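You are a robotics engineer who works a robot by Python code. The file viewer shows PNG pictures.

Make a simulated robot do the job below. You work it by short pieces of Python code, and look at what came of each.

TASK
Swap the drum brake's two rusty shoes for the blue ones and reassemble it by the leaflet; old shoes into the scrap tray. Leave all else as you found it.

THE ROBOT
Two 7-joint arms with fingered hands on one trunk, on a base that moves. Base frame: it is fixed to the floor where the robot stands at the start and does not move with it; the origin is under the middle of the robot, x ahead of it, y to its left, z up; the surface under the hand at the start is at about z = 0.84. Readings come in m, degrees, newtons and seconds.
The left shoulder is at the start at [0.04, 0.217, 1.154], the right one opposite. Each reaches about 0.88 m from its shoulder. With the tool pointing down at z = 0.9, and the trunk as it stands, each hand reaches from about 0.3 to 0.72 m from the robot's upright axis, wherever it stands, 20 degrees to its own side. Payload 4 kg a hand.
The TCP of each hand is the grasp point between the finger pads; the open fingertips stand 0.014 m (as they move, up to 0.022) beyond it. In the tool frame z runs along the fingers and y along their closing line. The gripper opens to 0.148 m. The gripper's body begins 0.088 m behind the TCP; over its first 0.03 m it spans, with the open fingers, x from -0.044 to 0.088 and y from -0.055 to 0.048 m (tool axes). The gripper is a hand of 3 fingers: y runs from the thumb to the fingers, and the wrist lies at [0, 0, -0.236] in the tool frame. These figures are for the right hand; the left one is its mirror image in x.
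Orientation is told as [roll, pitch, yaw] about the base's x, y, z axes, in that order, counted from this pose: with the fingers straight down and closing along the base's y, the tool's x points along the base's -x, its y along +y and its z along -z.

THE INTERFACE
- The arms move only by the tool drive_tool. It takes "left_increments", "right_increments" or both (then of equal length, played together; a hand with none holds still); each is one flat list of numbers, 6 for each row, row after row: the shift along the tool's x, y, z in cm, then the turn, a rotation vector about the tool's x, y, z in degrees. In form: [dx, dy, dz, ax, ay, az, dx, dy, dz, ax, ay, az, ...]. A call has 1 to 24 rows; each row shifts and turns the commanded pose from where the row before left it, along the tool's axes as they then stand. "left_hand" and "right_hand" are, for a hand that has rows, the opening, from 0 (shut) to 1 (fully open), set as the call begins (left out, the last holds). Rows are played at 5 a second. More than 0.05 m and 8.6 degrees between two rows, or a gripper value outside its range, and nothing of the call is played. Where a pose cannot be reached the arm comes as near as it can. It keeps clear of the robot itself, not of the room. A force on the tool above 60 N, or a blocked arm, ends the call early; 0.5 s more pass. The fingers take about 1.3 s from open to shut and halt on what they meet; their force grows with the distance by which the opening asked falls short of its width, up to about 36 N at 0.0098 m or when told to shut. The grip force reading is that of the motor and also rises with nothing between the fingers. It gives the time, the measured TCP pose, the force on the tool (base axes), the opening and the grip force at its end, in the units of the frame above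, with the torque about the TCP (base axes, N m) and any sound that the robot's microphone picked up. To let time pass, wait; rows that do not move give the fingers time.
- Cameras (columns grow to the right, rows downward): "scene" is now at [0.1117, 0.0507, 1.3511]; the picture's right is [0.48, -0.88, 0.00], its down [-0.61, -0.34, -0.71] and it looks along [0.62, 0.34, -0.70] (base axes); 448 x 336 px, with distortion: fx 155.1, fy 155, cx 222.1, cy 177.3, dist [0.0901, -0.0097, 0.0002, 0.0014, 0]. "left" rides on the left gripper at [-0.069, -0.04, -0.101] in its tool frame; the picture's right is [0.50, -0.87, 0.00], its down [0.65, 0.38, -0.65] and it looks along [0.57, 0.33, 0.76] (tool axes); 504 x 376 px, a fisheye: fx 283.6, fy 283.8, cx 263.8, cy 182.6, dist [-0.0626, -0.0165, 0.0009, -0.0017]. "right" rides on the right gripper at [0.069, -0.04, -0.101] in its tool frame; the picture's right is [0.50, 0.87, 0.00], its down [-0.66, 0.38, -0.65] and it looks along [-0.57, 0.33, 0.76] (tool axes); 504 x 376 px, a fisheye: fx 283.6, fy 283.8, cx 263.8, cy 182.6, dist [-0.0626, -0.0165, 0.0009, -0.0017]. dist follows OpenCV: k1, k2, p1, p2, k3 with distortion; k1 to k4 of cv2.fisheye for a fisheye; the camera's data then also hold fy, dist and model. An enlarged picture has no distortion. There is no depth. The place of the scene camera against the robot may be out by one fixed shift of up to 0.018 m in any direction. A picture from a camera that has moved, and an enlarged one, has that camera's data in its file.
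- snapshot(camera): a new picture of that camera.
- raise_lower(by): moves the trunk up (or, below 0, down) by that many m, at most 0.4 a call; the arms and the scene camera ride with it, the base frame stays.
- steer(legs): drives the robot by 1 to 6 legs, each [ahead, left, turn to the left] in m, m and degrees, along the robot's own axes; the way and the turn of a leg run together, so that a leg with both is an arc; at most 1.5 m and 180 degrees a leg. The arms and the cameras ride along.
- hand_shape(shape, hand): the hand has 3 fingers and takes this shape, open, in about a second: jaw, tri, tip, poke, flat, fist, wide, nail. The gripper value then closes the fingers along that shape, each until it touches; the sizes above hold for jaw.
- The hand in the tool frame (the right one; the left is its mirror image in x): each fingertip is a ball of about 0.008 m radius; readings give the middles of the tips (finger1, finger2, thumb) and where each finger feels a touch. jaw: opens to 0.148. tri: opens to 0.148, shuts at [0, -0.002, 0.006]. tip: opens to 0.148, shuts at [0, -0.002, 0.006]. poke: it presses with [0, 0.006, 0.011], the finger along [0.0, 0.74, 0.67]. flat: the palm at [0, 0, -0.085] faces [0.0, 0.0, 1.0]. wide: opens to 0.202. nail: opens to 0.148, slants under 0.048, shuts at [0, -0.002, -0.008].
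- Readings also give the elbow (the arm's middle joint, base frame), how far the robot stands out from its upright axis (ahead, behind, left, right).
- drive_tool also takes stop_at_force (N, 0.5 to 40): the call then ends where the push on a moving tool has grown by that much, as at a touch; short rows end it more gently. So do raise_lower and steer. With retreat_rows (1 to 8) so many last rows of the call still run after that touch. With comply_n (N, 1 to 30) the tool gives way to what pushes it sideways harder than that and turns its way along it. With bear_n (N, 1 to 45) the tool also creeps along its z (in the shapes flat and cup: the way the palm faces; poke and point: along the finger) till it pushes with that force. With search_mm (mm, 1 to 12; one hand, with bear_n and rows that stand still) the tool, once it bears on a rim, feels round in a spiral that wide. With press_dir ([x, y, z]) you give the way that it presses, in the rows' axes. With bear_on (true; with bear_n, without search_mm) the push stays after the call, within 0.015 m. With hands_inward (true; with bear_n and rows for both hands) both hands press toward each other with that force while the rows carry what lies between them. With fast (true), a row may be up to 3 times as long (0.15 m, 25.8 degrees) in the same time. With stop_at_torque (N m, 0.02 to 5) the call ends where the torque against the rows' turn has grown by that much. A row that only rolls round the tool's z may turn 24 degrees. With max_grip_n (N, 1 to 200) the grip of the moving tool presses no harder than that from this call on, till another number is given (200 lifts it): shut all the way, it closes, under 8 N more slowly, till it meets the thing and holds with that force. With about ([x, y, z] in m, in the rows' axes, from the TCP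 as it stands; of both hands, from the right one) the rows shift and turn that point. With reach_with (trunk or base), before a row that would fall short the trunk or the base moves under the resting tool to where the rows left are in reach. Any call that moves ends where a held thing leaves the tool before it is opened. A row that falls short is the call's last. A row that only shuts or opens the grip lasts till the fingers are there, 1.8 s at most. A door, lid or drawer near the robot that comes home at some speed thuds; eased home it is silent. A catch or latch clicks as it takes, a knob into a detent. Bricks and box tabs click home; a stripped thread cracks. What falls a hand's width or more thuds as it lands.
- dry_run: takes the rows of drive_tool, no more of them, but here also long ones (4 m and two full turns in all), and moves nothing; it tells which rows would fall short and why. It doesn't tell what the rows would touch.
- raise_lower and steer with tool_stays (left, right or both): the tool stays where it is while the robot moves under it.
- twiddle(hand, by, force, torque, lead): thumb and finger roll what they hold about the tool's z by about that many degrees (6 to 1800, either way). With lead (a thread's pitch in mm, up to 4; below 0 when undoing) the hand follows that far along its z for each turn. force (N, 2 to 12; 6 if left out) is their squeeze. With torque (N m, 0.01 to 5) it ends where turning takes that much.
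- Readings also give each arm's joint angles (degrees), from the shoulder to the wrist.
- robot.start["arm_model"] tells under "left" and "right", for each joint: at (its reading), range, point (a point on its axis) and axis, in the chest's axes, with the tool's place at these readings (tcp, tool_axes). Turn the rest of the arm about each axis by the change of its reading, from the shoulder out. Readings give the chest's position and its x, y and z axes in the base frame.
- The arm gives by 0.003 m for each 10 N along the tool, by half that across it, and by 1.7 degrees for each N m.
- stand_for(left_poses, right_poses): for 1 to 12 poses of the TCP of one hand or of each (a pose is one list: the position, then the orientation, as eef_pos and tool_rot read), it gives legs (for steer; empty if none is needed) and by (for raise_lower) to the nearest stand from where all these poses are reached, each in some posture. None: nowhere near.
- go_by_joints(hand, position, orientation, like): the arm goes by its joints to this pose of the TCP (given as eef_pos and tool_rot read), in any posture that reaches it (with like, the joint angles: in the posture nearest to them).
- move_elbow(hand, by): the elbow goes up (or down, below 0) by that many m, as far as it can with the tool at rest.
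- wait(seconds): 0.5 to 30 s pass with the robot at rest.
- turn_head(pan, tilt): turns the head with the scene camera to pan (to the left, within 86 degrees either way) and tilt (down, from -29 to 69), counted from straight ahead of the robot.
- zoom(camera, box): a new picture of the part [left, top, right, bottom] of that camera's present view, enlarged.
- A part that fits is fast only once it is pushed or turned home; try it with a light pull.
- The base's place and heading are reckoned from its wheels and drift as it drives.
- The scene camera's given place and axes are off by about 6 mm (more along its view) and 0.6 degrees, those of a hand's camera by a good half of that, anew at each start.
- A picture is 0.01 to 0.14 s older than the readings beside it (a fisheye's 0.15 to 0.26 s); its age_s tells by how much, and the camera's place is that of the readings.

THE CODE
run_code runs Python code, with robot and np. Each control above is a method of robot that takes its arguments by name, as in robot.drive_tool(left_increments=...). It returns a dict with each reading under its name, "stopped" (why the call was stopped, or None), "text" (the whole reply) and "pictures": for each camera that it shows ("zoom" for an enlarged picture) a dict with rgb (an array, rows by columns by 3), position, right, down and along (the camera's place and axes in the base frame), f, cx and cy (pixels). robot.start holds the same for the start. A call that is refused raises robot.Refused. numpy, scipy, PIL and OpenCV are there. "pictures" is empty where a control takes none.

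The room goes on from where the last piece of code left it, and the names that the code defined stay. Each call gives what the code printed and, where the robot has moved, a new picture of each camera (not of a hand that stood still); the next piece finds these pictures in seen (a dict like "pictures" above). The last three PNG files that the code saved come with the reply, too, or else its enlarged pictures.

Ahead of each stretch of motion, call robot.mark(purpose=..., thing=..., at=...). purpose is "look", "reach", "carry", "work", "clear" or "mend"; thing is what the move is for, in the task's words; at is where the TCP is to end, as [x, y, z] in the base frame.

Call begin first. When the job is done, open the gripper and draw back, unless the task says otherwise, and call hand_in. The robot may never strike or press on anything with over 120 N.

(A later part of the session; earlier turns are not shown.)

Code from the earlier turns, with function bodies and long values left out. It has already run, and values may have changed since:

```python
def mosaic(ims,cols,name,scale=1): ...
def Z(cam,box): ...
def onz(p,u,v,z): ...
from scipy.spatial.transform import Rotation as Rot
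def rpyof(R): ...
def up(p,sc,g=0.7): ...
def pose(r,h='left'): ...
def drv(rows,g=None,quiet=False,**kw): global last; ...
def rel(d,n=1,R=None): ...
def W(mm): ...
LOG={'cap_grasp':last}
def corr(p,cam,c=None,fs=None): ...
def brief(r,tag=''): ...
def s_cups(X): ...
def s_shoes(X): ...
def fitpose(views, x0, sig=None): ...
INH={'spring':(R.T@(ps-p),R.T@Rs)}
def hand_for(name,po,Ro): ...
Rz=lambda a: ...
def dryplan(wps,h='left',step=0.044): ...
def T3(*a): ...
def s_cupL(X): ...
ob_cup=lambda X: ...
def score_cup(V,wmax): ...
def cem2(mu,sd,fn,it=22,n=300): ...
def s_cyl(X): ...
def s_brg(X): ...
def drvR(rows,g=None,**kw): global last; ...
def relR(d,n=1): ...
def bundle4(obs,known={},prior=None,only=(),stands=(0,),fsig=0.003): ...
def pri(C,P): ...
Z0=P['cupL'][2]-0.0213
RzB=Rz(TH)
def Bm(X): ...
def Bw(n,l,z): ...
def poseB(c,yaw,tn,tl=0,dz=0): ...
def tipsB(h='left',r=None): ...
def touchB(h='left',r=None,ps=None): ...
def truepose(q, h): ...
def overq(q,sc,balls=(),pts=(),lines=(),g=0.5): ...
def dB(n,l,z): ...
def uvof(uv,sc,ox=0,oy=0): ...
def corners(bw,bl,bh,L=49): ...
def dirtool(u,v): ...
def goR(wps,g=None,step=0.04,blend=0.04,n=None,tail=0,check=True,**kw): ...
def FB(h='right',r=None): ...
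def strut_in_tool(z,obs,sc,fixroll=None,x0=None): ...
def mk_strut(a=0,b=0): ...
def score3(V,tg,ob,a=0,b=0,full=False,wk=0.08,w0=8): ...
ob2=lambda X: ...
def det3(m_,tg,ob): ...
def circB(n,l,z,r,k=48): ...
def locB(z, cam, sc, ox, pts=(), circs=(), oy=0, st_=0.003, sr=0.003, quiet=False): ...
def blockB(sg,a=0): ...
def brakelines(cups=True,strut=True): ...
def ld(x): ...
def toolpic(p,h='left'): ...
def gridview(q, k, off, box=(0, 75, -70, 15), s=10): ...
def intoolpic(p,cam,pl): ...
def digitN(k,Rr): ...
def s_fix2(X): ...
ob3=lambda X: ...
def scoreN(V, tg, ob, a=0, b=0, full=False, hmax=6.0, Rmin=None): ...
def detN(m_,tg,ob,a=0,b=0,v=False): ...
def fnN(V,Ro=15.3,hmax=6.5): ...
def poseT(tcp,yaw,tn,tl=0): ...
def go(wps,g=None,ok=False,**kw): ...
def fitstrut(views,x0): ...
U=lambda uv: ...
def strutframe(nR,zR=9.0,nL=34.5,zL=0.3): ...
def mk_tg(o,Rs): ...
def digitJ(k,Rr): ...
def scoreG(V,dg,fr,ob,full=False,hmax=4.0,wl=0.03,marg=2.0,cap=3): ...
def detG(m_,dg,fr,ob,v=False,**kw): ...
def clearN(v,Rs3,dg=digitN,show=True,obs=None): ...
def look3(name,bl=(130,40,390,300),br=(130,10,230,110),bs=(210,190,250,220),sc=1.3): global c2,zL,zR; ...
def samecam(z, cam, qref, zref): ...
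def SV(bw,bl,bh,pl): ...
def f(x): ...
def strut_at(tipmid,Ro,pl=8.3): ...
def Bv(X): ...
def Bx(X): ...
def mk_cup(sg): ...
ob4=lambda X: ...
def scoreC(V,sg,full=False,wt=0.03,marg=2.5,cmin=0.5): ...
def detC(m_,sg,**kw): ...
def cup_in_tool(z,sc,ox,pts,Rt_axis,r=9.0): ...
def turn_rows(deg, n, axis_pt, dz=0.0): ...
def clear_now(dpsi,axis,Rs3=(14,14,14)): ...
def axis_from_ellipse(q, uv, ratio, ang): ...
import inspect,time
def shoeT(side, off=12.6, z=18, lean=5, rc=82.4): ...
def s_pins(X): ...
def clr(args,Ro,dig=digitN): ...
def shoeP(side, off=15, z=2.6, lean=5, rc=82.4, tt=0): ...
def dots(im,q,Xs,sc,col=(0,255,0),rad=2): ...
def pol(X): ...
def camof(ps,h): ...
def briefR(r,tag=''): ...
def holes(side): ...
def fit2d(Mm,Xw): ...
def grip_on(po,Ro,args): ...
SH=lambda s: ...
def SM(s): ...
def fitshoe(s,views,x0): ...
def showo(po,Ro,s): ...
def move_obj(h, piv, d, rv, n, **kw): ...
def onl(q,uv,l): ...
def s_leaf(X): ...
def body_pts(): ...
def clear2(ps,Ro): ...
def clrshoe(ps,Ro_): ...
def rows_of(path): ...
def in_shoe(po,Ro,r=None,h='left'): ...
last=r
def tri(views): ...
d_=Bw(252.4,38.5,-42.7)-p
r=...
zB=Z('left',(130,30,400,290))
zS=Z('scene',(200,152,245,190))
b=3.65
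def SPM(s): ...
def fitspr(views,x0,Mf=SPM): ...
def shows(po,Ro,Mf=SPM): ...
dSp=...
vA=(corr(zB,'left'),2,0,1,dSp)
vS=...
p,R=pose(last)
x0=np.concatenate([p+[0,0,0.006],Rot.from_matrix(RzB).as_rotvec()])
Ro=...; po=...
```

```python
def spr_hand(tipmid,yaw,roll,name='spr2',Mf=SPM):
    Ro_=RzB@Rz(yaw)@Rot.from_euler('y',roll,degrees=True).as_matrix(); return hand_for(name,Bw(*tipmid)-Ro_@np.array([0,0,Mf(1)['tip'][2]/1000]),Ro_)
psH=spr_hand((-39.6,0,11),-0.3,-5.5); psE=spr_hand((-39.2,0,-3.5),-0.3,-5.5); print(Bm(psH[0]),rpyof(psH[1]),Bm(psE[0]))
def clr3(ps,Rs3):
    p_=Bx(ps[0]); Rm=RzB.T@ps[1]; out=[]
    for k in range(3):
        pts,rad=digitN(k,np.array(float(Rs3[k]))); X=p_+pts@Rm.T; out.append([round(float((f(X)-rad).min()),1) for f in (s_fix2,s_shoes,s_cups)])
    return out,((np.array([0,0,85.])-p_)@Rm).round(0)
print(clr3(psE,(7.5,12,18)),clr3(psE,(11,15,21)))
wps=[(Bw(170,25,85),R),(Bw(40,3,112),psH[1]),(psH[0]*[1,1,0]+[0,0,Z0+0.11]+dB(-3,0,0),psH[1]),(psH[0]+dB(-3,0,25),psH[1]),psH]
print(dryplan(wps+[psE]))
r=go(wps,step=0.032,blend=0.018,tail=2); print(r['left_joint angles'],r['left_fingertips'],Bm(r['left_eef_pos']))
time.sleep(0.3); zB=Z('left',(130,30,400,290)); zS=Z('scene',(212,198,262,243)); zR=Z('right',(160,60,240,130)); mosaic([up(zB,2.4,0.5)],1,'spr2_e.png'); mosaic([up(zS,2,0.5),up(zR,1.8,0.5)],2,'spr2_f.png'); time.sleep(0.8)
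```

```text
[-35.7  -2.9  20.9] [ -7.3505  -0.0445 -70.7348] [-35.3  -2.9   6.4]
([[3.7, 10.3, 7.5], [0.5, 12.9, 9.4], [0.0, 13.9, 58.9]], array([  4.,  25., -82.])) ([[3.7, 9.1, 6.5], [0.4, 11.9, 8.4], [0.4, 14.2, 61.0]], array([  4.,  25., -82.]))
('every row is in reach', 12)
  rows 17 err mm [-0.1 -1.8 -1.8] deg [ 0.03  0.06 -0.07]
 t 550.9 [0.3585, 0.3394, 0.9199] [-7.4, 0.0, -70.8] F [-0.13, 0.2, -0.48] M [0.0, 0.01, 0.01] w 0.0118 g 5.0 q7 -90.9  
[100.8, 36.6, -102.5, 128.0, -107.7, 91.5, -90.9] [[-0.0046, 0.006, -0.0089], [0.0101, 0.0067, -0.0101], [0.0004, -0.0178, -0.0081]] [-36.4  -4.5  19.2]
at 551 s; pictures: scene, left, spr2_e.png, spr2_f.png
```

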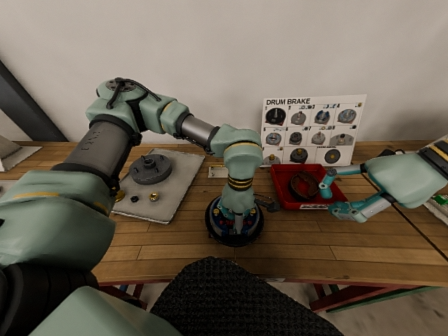

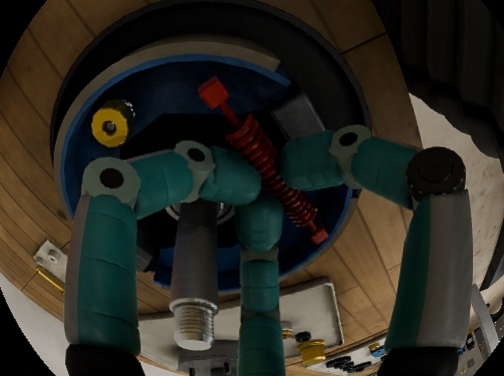

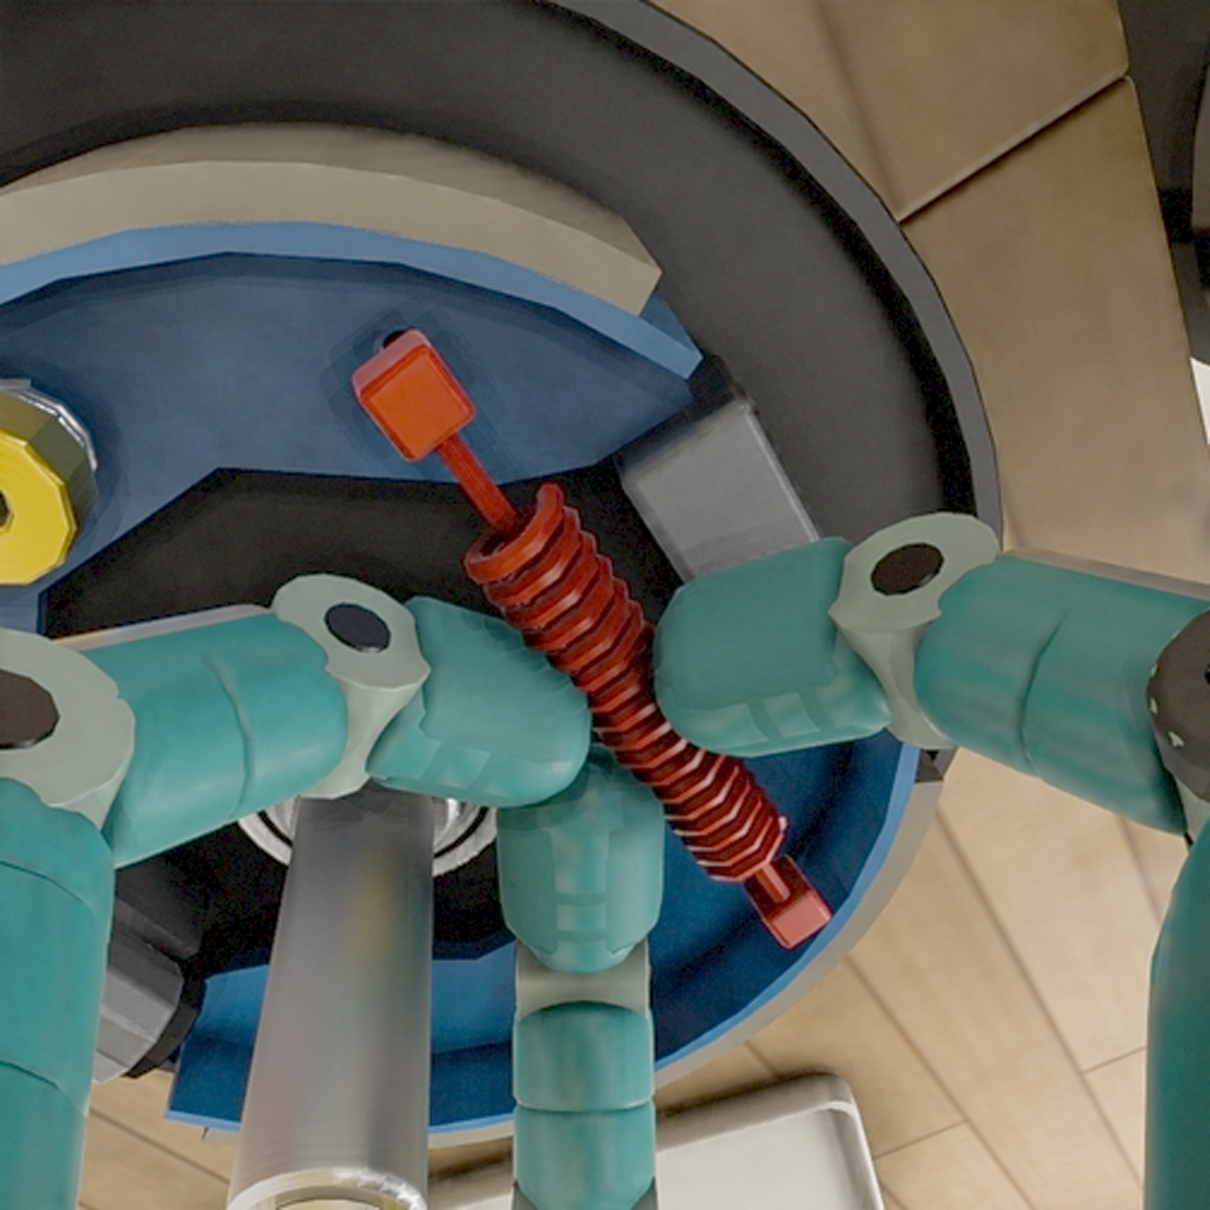

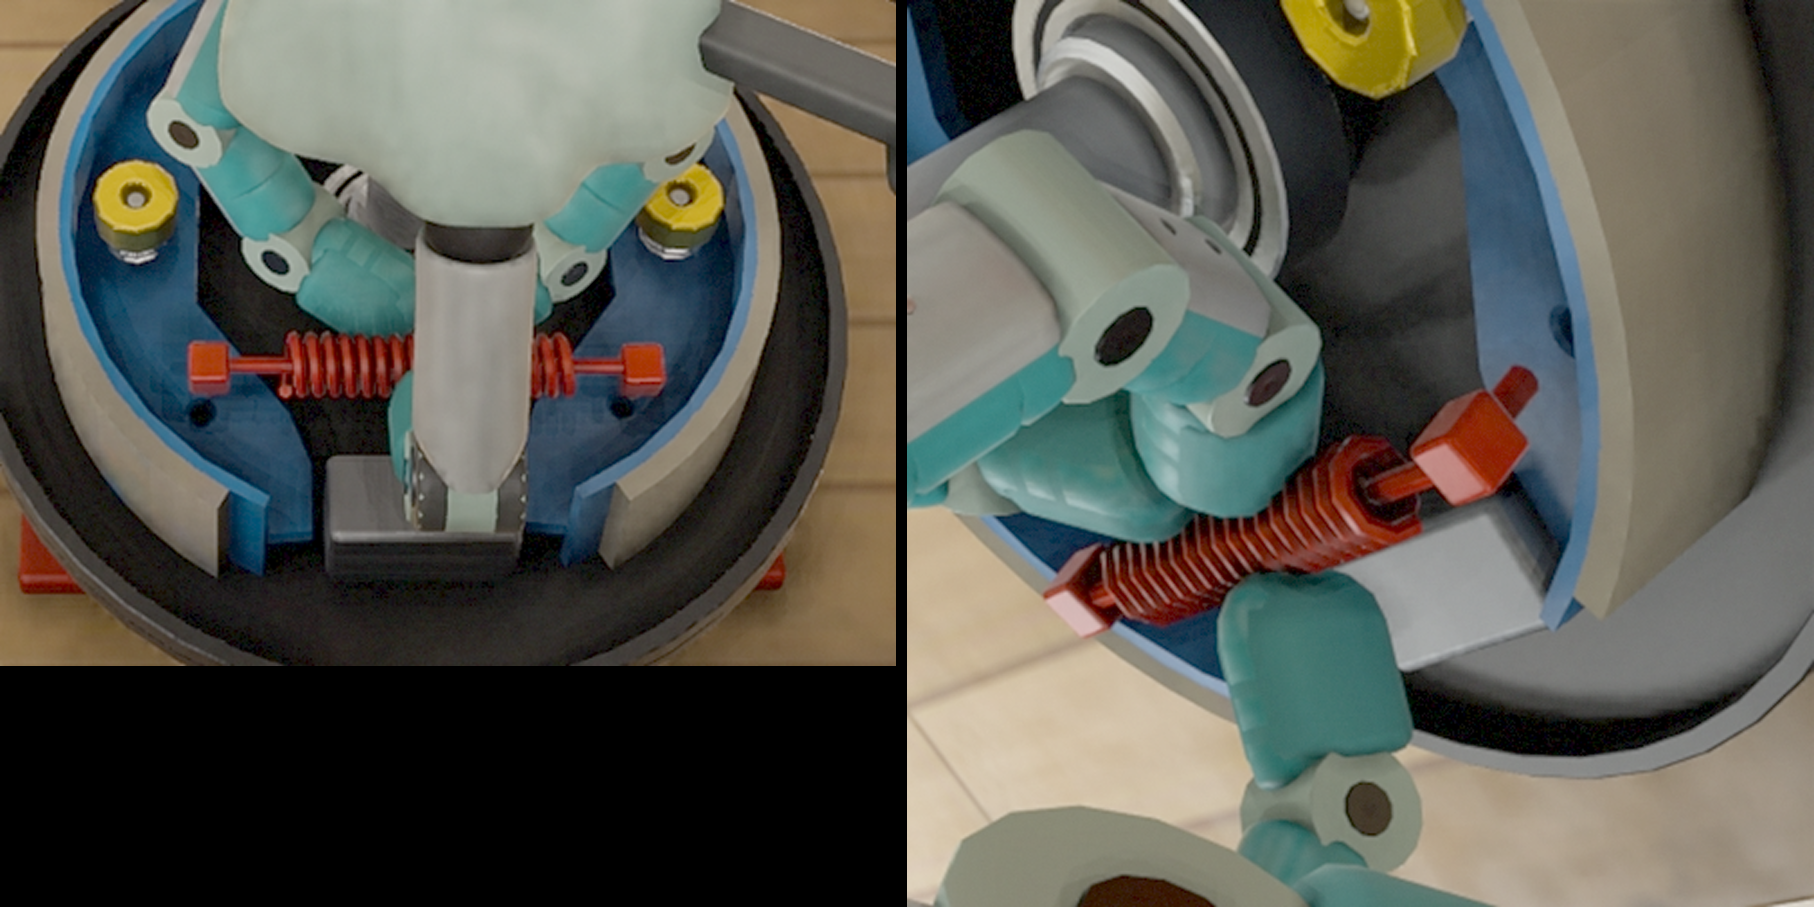

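```python
qS=locB(zS,'scene',2,0,pts=[((0,58,19),(136,198)),((0,-58,19),(679,198))],st_=0.002,sr=0.001)
hL,hR=Bm(onz(qS,*uvof((201,413),2),Z0+0.0027)),Bm(onz(qS,*uvof((622,409),2),Z0+0.0027)); print('holes',hL,hR)
qRr=locB(zR,'right',1.8,907,pts=[((0,-58,19),(1357,8)),(tuple(hR),(1565,332))],circs=[((0,0,8.1,20.7),[(1012,30),(1025,95),(1288,220),(1275,275),(1255,120),(1190,35)])],st_=0.002,sr=0.002)
qA=locB(zB,'left',2.4,0,pts=[((-14.4,-44.6,2.7),(218,468)),((-66,-29,18.3),(690,379)),(tuple(hR),(402,347))],circs=[((0,0,8.1,20.7),[(240,820),(285,862),(440,873),(493,838)])],st_=0.002,sr=0.002)
print('true',Bm(truepose(qA,'left')[0]))
vA=(qA,2.4,0,1,{k:(u*1.2,v*1.2) for k,(u,v) in dSp.items()})
vS=(qS,2,0,1.5,dict(Lfl=(190,343),Lfr=(226,343),Lnr=(227,377),Lnl=(190,377),Lbnl=(191,392),Rfl=(623,344),Rfr=(660,345),Rnr=(664,379),Rnl=(627,379),Rbnr=(662,394)))
vR=(qRr,1.8,907,1,dict(Rfl=(1411,455),Rfr=(1447,444),Rnr=(1489,491),Rnl=(1453,505),Rbnr=(1528,441),Rtip=(1527,378)))
x0=np.concatenate([Bw(-41,-1,25),Rot.from_matrix(RzB).as_rotvec()])
for vs in ([vA,vS],[vS,vR],[vA,vS,vR]):
    po,Ro,res=fitspr(vs,x0); print(res); shows(po,Ro)
```

```text
cam shift (brake mm) [-0.5  0.4 -0.1] rot [-0.   -0.01 -0.01] res [-0.1  1.   0.1 -1. ]
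holes [-40.6  44.3   2.7] [-40.4 -42.5   2.7]
   cam shift (brake mm) [ 1.9 -6.6  4.5] rot [0.02 0.07 0.16] res [-4.  -0.2  2.3  3.7 -0.6  1.2 -2.   0.1  0.9  5. ]
   cam shift (brake mm) [-1.5 -0.7  1.4] rot [-0.09 -0.04  0.  ] res [ 1.1 -1.  -0.9 -3.1  2.6  3.3  2.5  0.9 -0.5 -0.9]
true [-37.4  -3.8  22.5]
[2.1 2.6 0.7 1.8 1.4 1.4 1.5 0.4 2.1 1.  1.5 1.2 1.1 0.2 0.3 0.8 0.5 0.5 2.9]
  tips L [-40.7  42.6  12.5] R [-41.1 -43.3  11.3] top [-42.9  -0.6  27.3] rot [ 0.8 -7.5 -0.3]
[0.7 0.9 1.6 1.4 2.  0.5 1.1 1.3 1.3 2.4 1.9 1.8 1.3 2.1 4.  2.4]
  tips L [-37.2  41.7   8.6] R [-40.8 -44.1  13.2] top [-42.3  -0.2  26. ] rot [ -3.3 -12.5  -2.1]
[3.1 5.5 2.1 0.9 1.9 1.9 1.6 1.2 2.  1.3 1.8 1.7 1.6 1.3 2.1 2.5 1.6 1.5 2.6 2.4 4.2 2.3 2.2 3.  3.5]
  tips L [-39.7  42.2  12.6] R [-40.9 -43.7  13.2] top [-43.3  -0.6  28.1] rot [ -0.5 -11.4  -0.7]
at 551 s; pictures: none, as the robot has not moved
```

```python
rows=np.vstack([move_obj('left',Bw(-41,0,12),(0.4,1.3,-7.5),(-0.4,0,0.1),3),np.zeros((2,6))])
r=drv(rows,quiet=True,stop_at_force=1.5); brief(r); print(Bm(r['left_eef_pos']))
time.sleep(0.3); zB=Z('left',(130,30,400,290)); zS=Z('scene',(212,198,262,243)); zS2=Z('scene',(219,212,254,232)); zR=Z('right',(190,75,230,115)); mosaic([up(zB,2.4,0.5)],1,'spr2_g.png'); mosaic([up(zS2,2.4,0.45),up(zR,1.6,0.45)],2,'spr2_h.png'); time.sleep(0.8)
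```

```text
t 552.1 [0.3581, 0.3423, 0.9147] [-7.4, -0.6, -70.7] F [-0.19, -0.05, -0.55] M [0.01, 0.01, 0.0] w 0.0118 g 5.0 q7 -90.6  
[-35.8  -1.7  14. ]
at 552 s; pictures: scene, left, spr2_g.png
```

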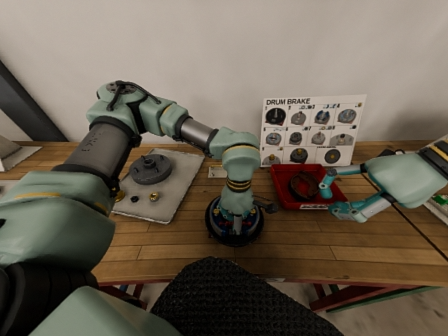

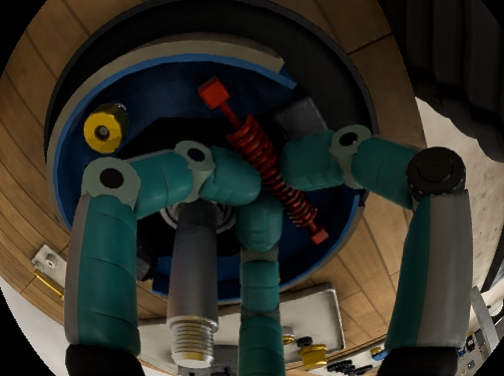

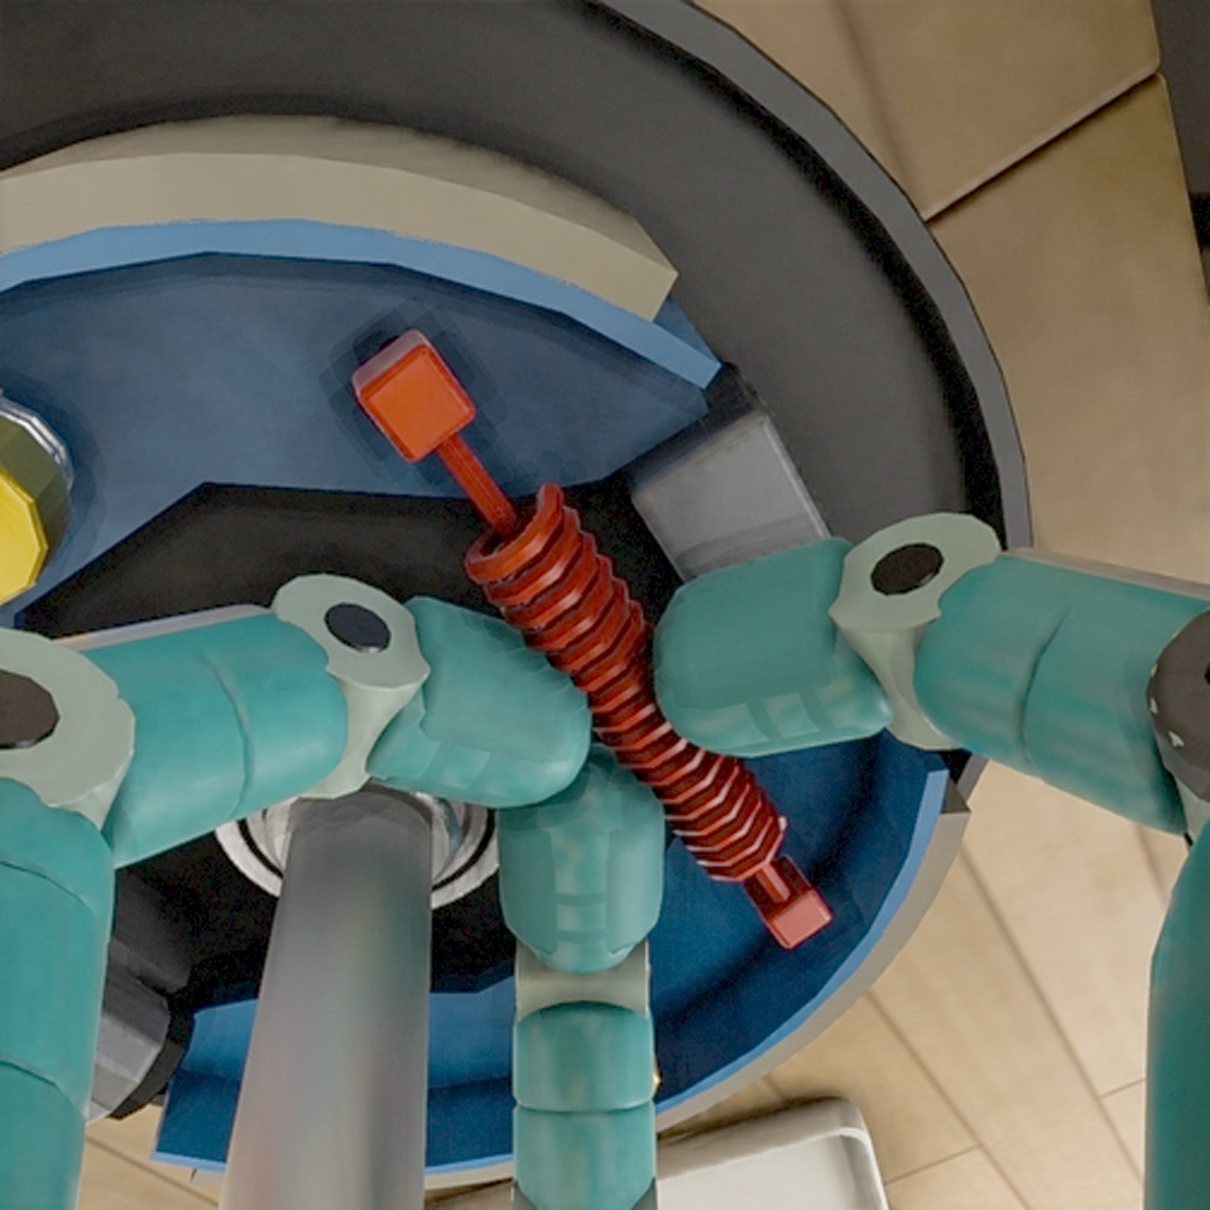

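View /workdir/runs/start0/spr2_h.png

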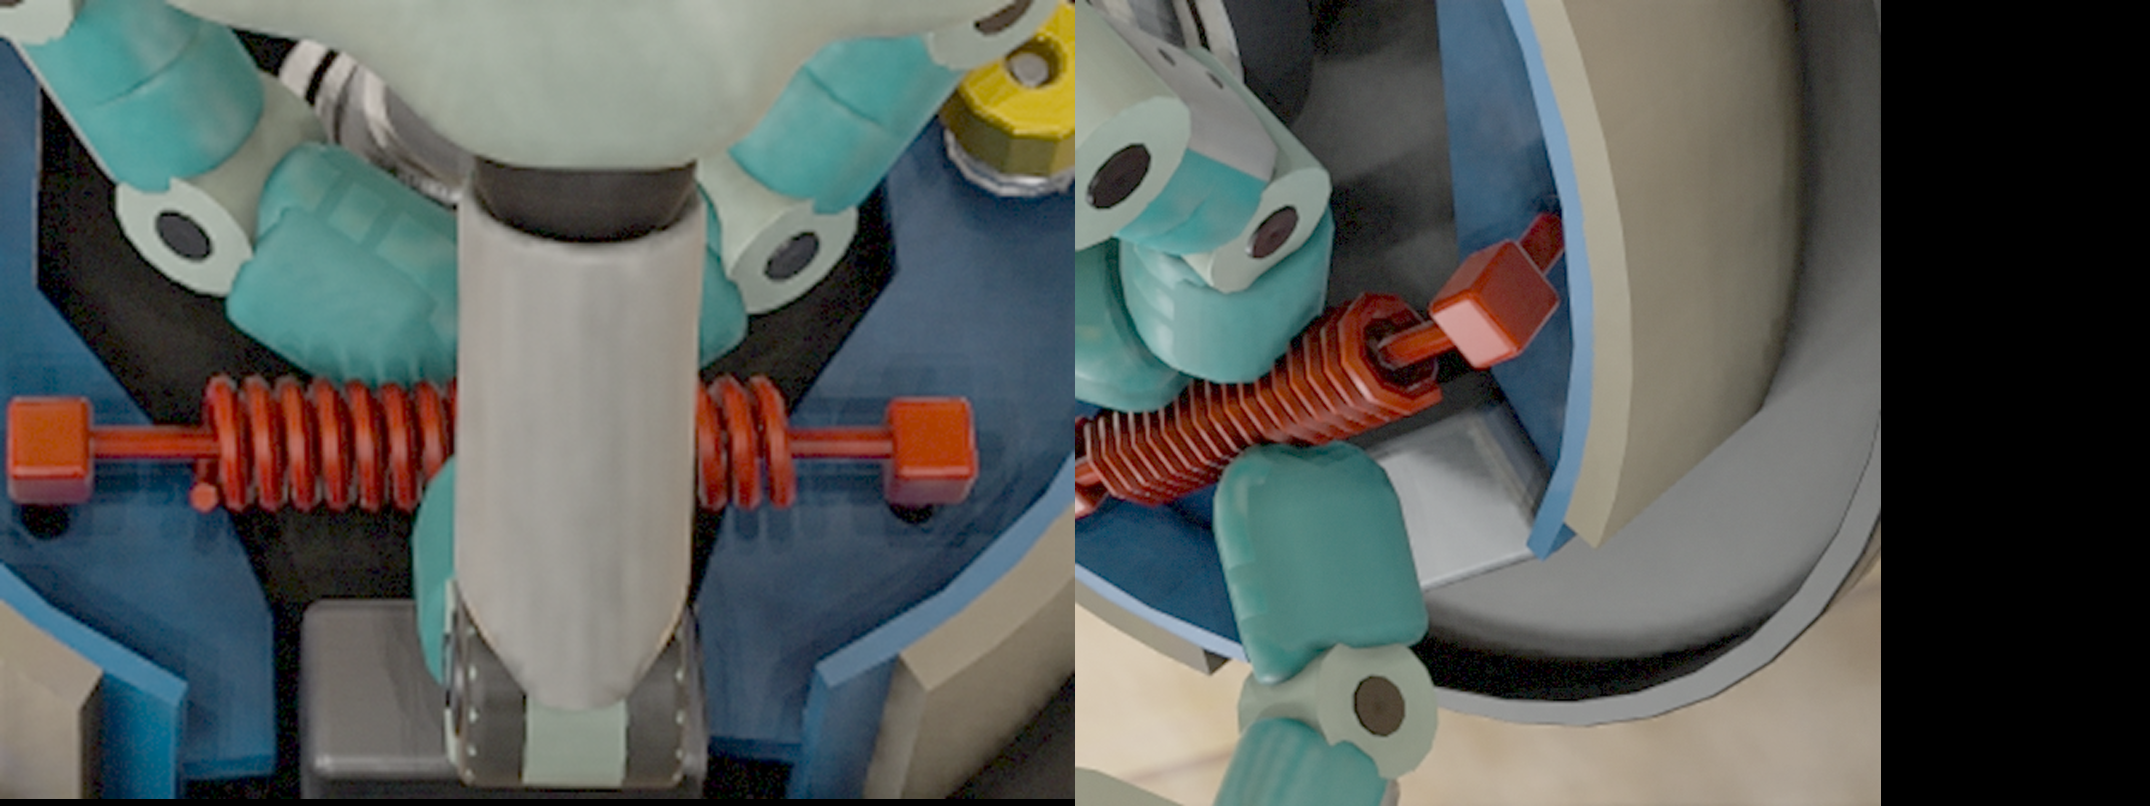

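```python
zRw=Z('right',(135,5,245,120)); mosaic([up(zRw,2.6,0.45)],1,'spr2_i.png'); mosaic([up(zS,2.4,0.45)],1,'spr2_j.png'); time.sleep(0.8)
```

```text
at 552 s; pictures: spr2_i.png, spr2_j.png
```

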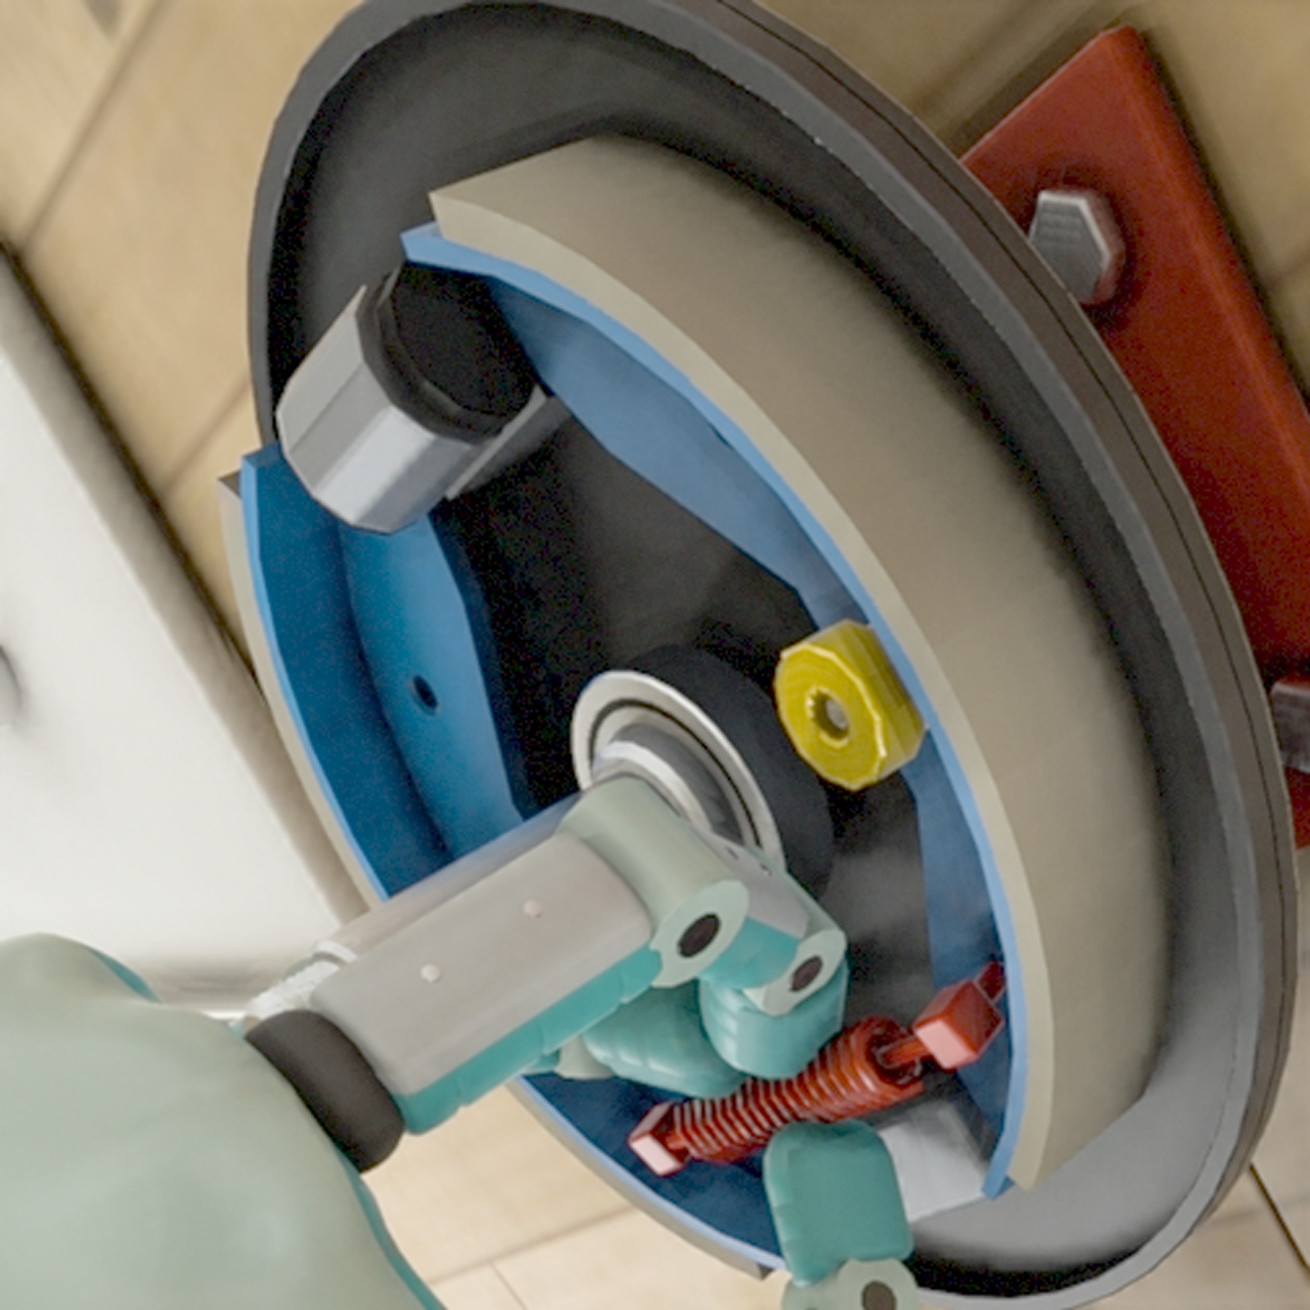

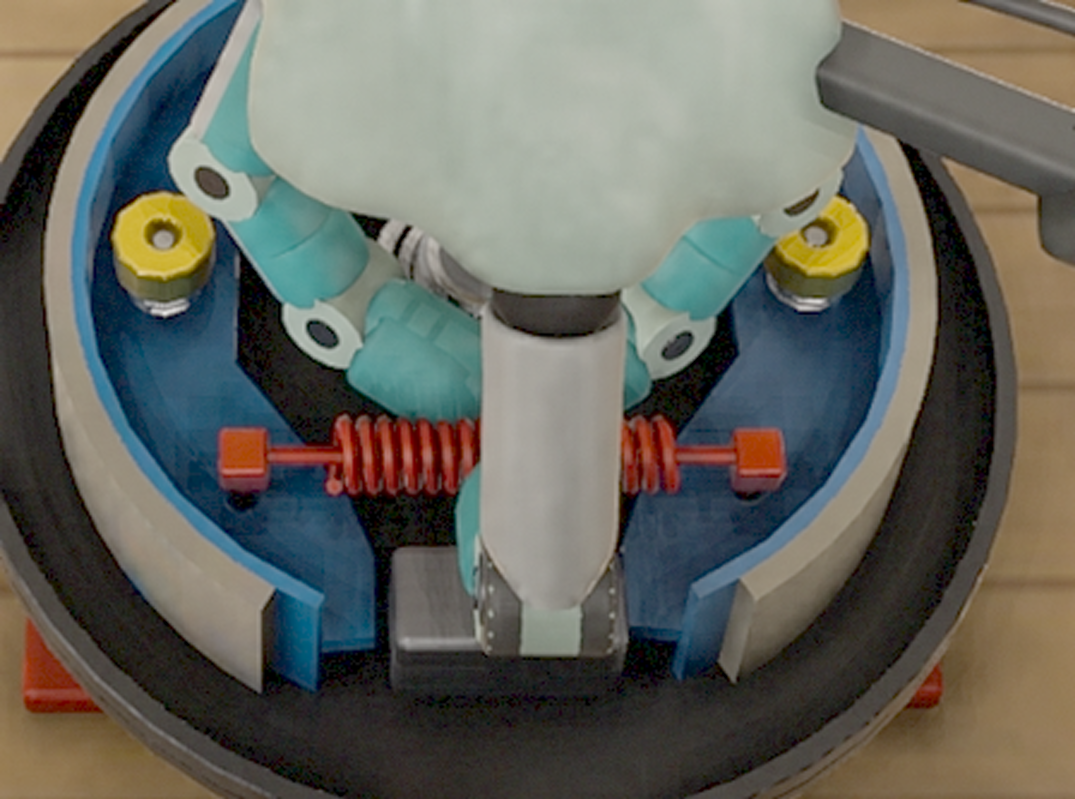

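```python
def shp(s,k):
    m=np.array(SM(s)[k],float); c=np.array([0,58.*s,0]); return tuple(Rz(-0.95)@(m-c)+(np.array([-0.6,58.2,0]) if s>0 else np.array([-0.3,-57.8,0])))
qRw=locB(zRw,'right',2.6,0,pts=[((0,-58,19),(836,716)),(shp(-1,'rim'),(407,261)),(shp(-1,'rimo'),(400,234)),(shp(-1,'lin'),(428,192)),(shp(-1,'rimob'),(987,1198)),(shp(-1,'linb'),(1027,1190)),(shp(1,'strut'),(423,693)),(shp(1,'rim'),(255,467))],circs=[((0,0,8.1,20.7),[(620,671),(571,735),(690,700),(750,765),(783,860)])],st_=0.002,sr=0.002)
qRr=samecam(zR,'right',qRw,zRw)
qS=locB(zS,'scene',2.4,0,pts=[((0,58,19),(163,238)),((0,-58,19),(816,238)),(shp(1,'rimb'),(324,595)),(shp(-1,'rimb'),(691,584))],st_=0.002,sr=0.001); qS2=samecam(zS2,'scene',qS,zS)
qA=locB(zB,'left',2.4,0,pts=[(shp(-1,'v1b'),(204,483)),(shp(-1,'rimb'),(707,389)),(shp(-1,'rimob'),(721,364)),(shp(-1,'linb'),(679,274)),(shp(1,'rimb'),(931,771)),(shp(1,'rim'),(157,1152))],circs=[((0,0,8.1,20.7),[(216,828),(240,872),(280,897),(440,905),(495,872)])],st_=0.002,sr=0.002)
print('true',Bm(truepose(qA,'left')[0]))
vA=(qA,2.4,0,1,{k:(u*1.2,v*1.2) for k,(u,v) in dSp.items()})
vS=(qS2,2.4,0,1,dict(Lfl=(11,400),Lfr=(90,400),Lnr=(91,474),Lnl=(9,474),Lbnl=(11,502),Rfl=(888,400),Rfr=(969,400),Rnr=(978,472),Rnl=(895,473),Rbnr=(970,500)))
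vR=(qRr,1.6,1075,0.6,dict(Rfl=(1429,308),Rfr=(1468,298),Rnr=(1517,352),Rnl=(1478,368),Rbnr=(1560,296),Rtip=(1552,226)))
x0=np.concatenate([Bw(-41,0,19),Rot.from_matrix(RzB).as_rotvec()])
for vs in ([vA,vS],[vA,vR],[vA,vS,vR]):
    po,Ro,res=fitspr(vs,x0); print(res); shows(po,Ro)
print('holes',np.round(shp(1,'spring'),1),np.round(shp(-1,'spring'),1),Bm(onz(qS2,*uvof((46,517),2.4),Z0+0.0027)),Bm(onz(qS2,*uvof((913,503),2.4),Z0+0.0027)))
```

```text
cam shift (brake mm) [ 1.2 -3.6  1.9] rot [-0.07 -0.    0.09] res [-1.  -2.9  1.1 -0.8 -0.  -0.6  1.   0.8  1.3  2.  -0.   1.4  1.1 -0.8 -0.1  0.8  1.1  0.4 -0.6 -2.2 -0.8]
   cam shift (brake mm) [-1.   0.4 -0.1] rot [ 0.   -0.01 -0.01] res [ 0.2  0.  -0.4 -1.9  1.   0.8 -0.8  1. ]
   cam shift (brake mm) [-0.5  0.7  0.6] rot [-0.   -0.16  0.12] res [ 2.3  0.1 -0.   0.2  1.7  0.4  0.3  0.  -0.8 -1.5 -0.4 -0.9  3.   0.4  0.9  0.  -1.3]
true [-36.5  -2.5  14.6]
[1.8 2.7 0.9 1.8 1.  1.4 1.7 0.5 1.9 1.1 0.8 1.2 1.6 1.2 1.6 1.1 1.3 1.9 2.7]
  tips L [-39.6  43.7   4.1] R [-40.1 -42.3   4. ] top [-42.1   0.7  19.4] rot [ 0.  -8.3 -0.4]
[0.3 4.3 2.2 1.9 1.  1.9 1.7 1.2 1.7 1.4 3.1 1.6 2.3 3.3 2.2]
  tips L [-38.7  43.3   4.5] R [-39.7 -42.7   5. ] top [-42.4   0.4  19.9] rot [ -0.4 -12.   -0.7]
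[1.3 4.4 1.5 1.2 1.2 1.7 1.8 1.1 1.8 1.3 0.6 1.1 1.8 2.  2.4 0.2 1.3 2.5 2.1 1.8 3.9 2.  2.7 3.4 2. ]
  tips L [-39.   43.5   4.2] R [-39.9 -42.5   4.7] top [-42.3   0.6  19.7] rot [ -0.4 -10.8  -0.6]
holes [-40.3  43.9   2.7] [-39.5 -42.1   2.7] [-41.3  44.2   2.7] [-40.6 -42.6   2.7]
at 552 s; pictures: none, as the robot has not moved
```

```python
rows=np.vstack([move_obj('left',Bw(-39.5,0.5,4.4),(-1.0,0.3,-0.6),(0.2,0.5,0.9),2),rel(dB(0.3,0,-6),6),np.zeros((1,6))])
r=drv(rows,quiet=True,stop_at_force=2.5); brief(r); print(Bm(r['left_eef_pos']),r['left_fingertips'],r.get('left_touch'))
time.sleep(0.3); zB=Z('left',(130,30,400,290)); zS2=Z('scene',(219,212,254,232)); zR=Z('right',(190,75,230,115)); mosaic([up(zB,1.6,0.5),up(zS2,2.2,0.45)],2,'spr2_k.png'); mosaic([up(zR,1.3,0.45)],1,'spr2_l.png'); time.sleep(1.0)
```

```text
t 554.7 [0.3568, 0.342, 0.9076] [-7.8, -0.4, -69.6] F [1.1, -0.1, 0.9] M [-0.03, 0.02, -0.03] w 0.0118 g 5.1 q7 -89.6  
[-37.1  -1.5   6.9] [[-0.0046, 0.006, -0.0089], [0.0101, 0.0067, -0.0101], [0.0004, -0.0178, -0.0081]] [[-0.003, -0.0005, -0.0046], [0.0064, 0.0008, -0.0032], [0.0001, -0.0113, -0.0064]]
at 555 s; pictures: scene, left, spr2_k.png, spr2_l.png
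```

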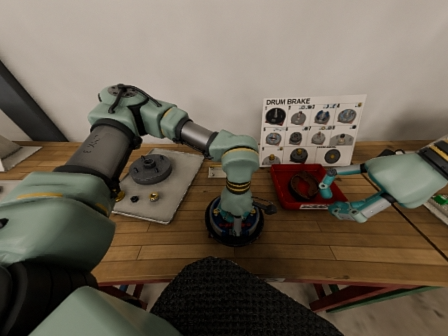

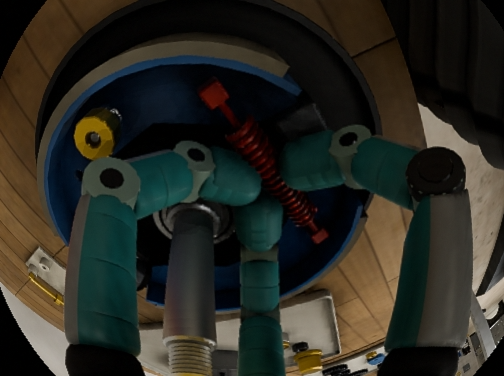

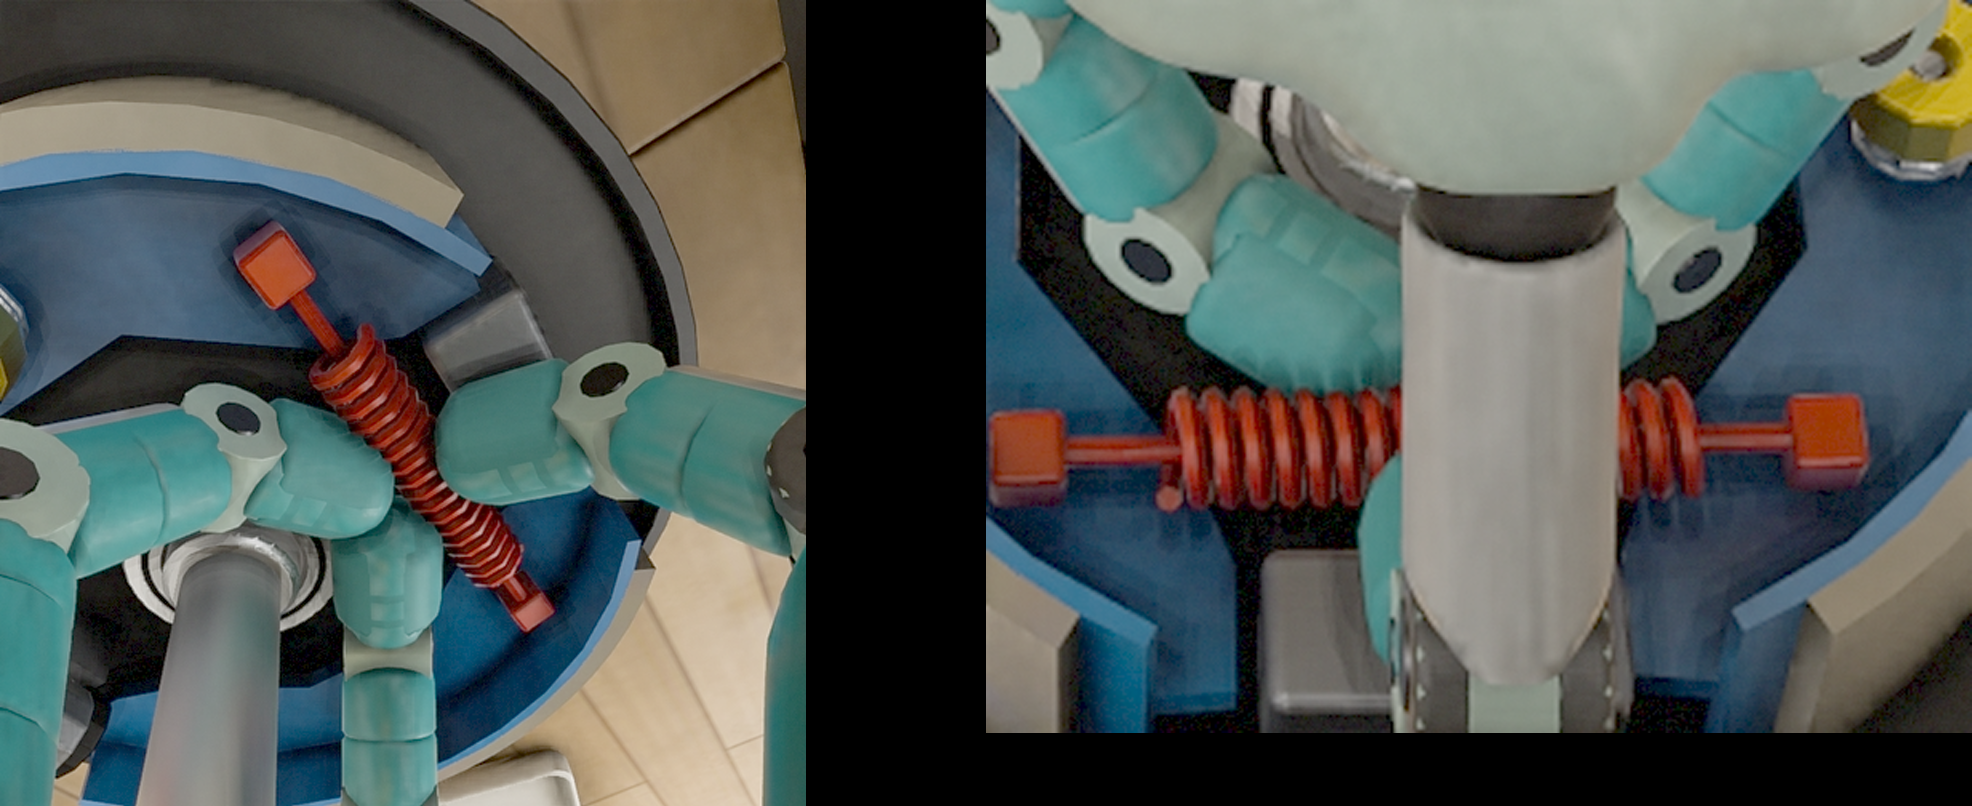

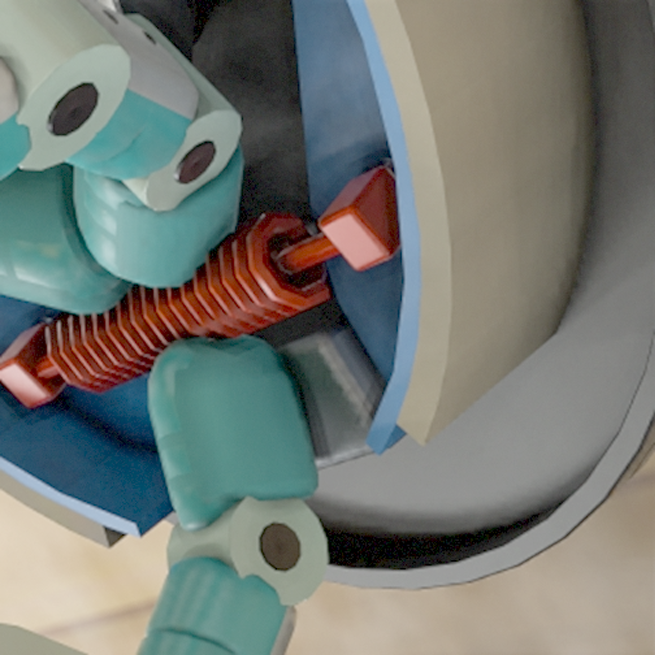

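```python
LOG['spr2_place']=r
robot.mark(purpose='clear',thing='red return spring',at=[float(x) for x in Bw(-38,-1,112)])
r=drv(np.vstack([np.zeros((1,6)),rel(dB(0.3,0,0.8),1),np.zeros((2,6))]),W(17.5),quiet=True); brief(r); print(Bm(r['left_eef_pos']),tipsB(),r.get('left_touch'))
time.sleep(0.3); zB=Z('left',(130,30,400,290)); zS2=Z('scene',(219,212,254,232)); zR=Z('right',(190,75,230,115)); mosaic([up(zB,1.6,0.5),up(zS2,2.2,0.45)],2,'spr2_m.png'); mosaic([up(zR,1.3,0.45)],1,'spr2_n.png'); time.sleep(1.0)
```

```text
t 556.1 [0.357, 0.3437, 0.9074] [-7.9, -0.4, -69.6] F [0.08, -0.99, 1.72] M [0.02, 0.03, -0.04] w 0.0191 g 0.1 q7 -89.8  
[-36.3   0.    6.7] [[-26.2 -16.3  13. ]
 [-26.2  15.1  12.9]
 [-52.8   0.7  17.1]] [None, None, [0.0001, -0.0145, -0.0008]]
at 556 s; pictures: scene, left, spr2_m.png, spr2_n.png
```

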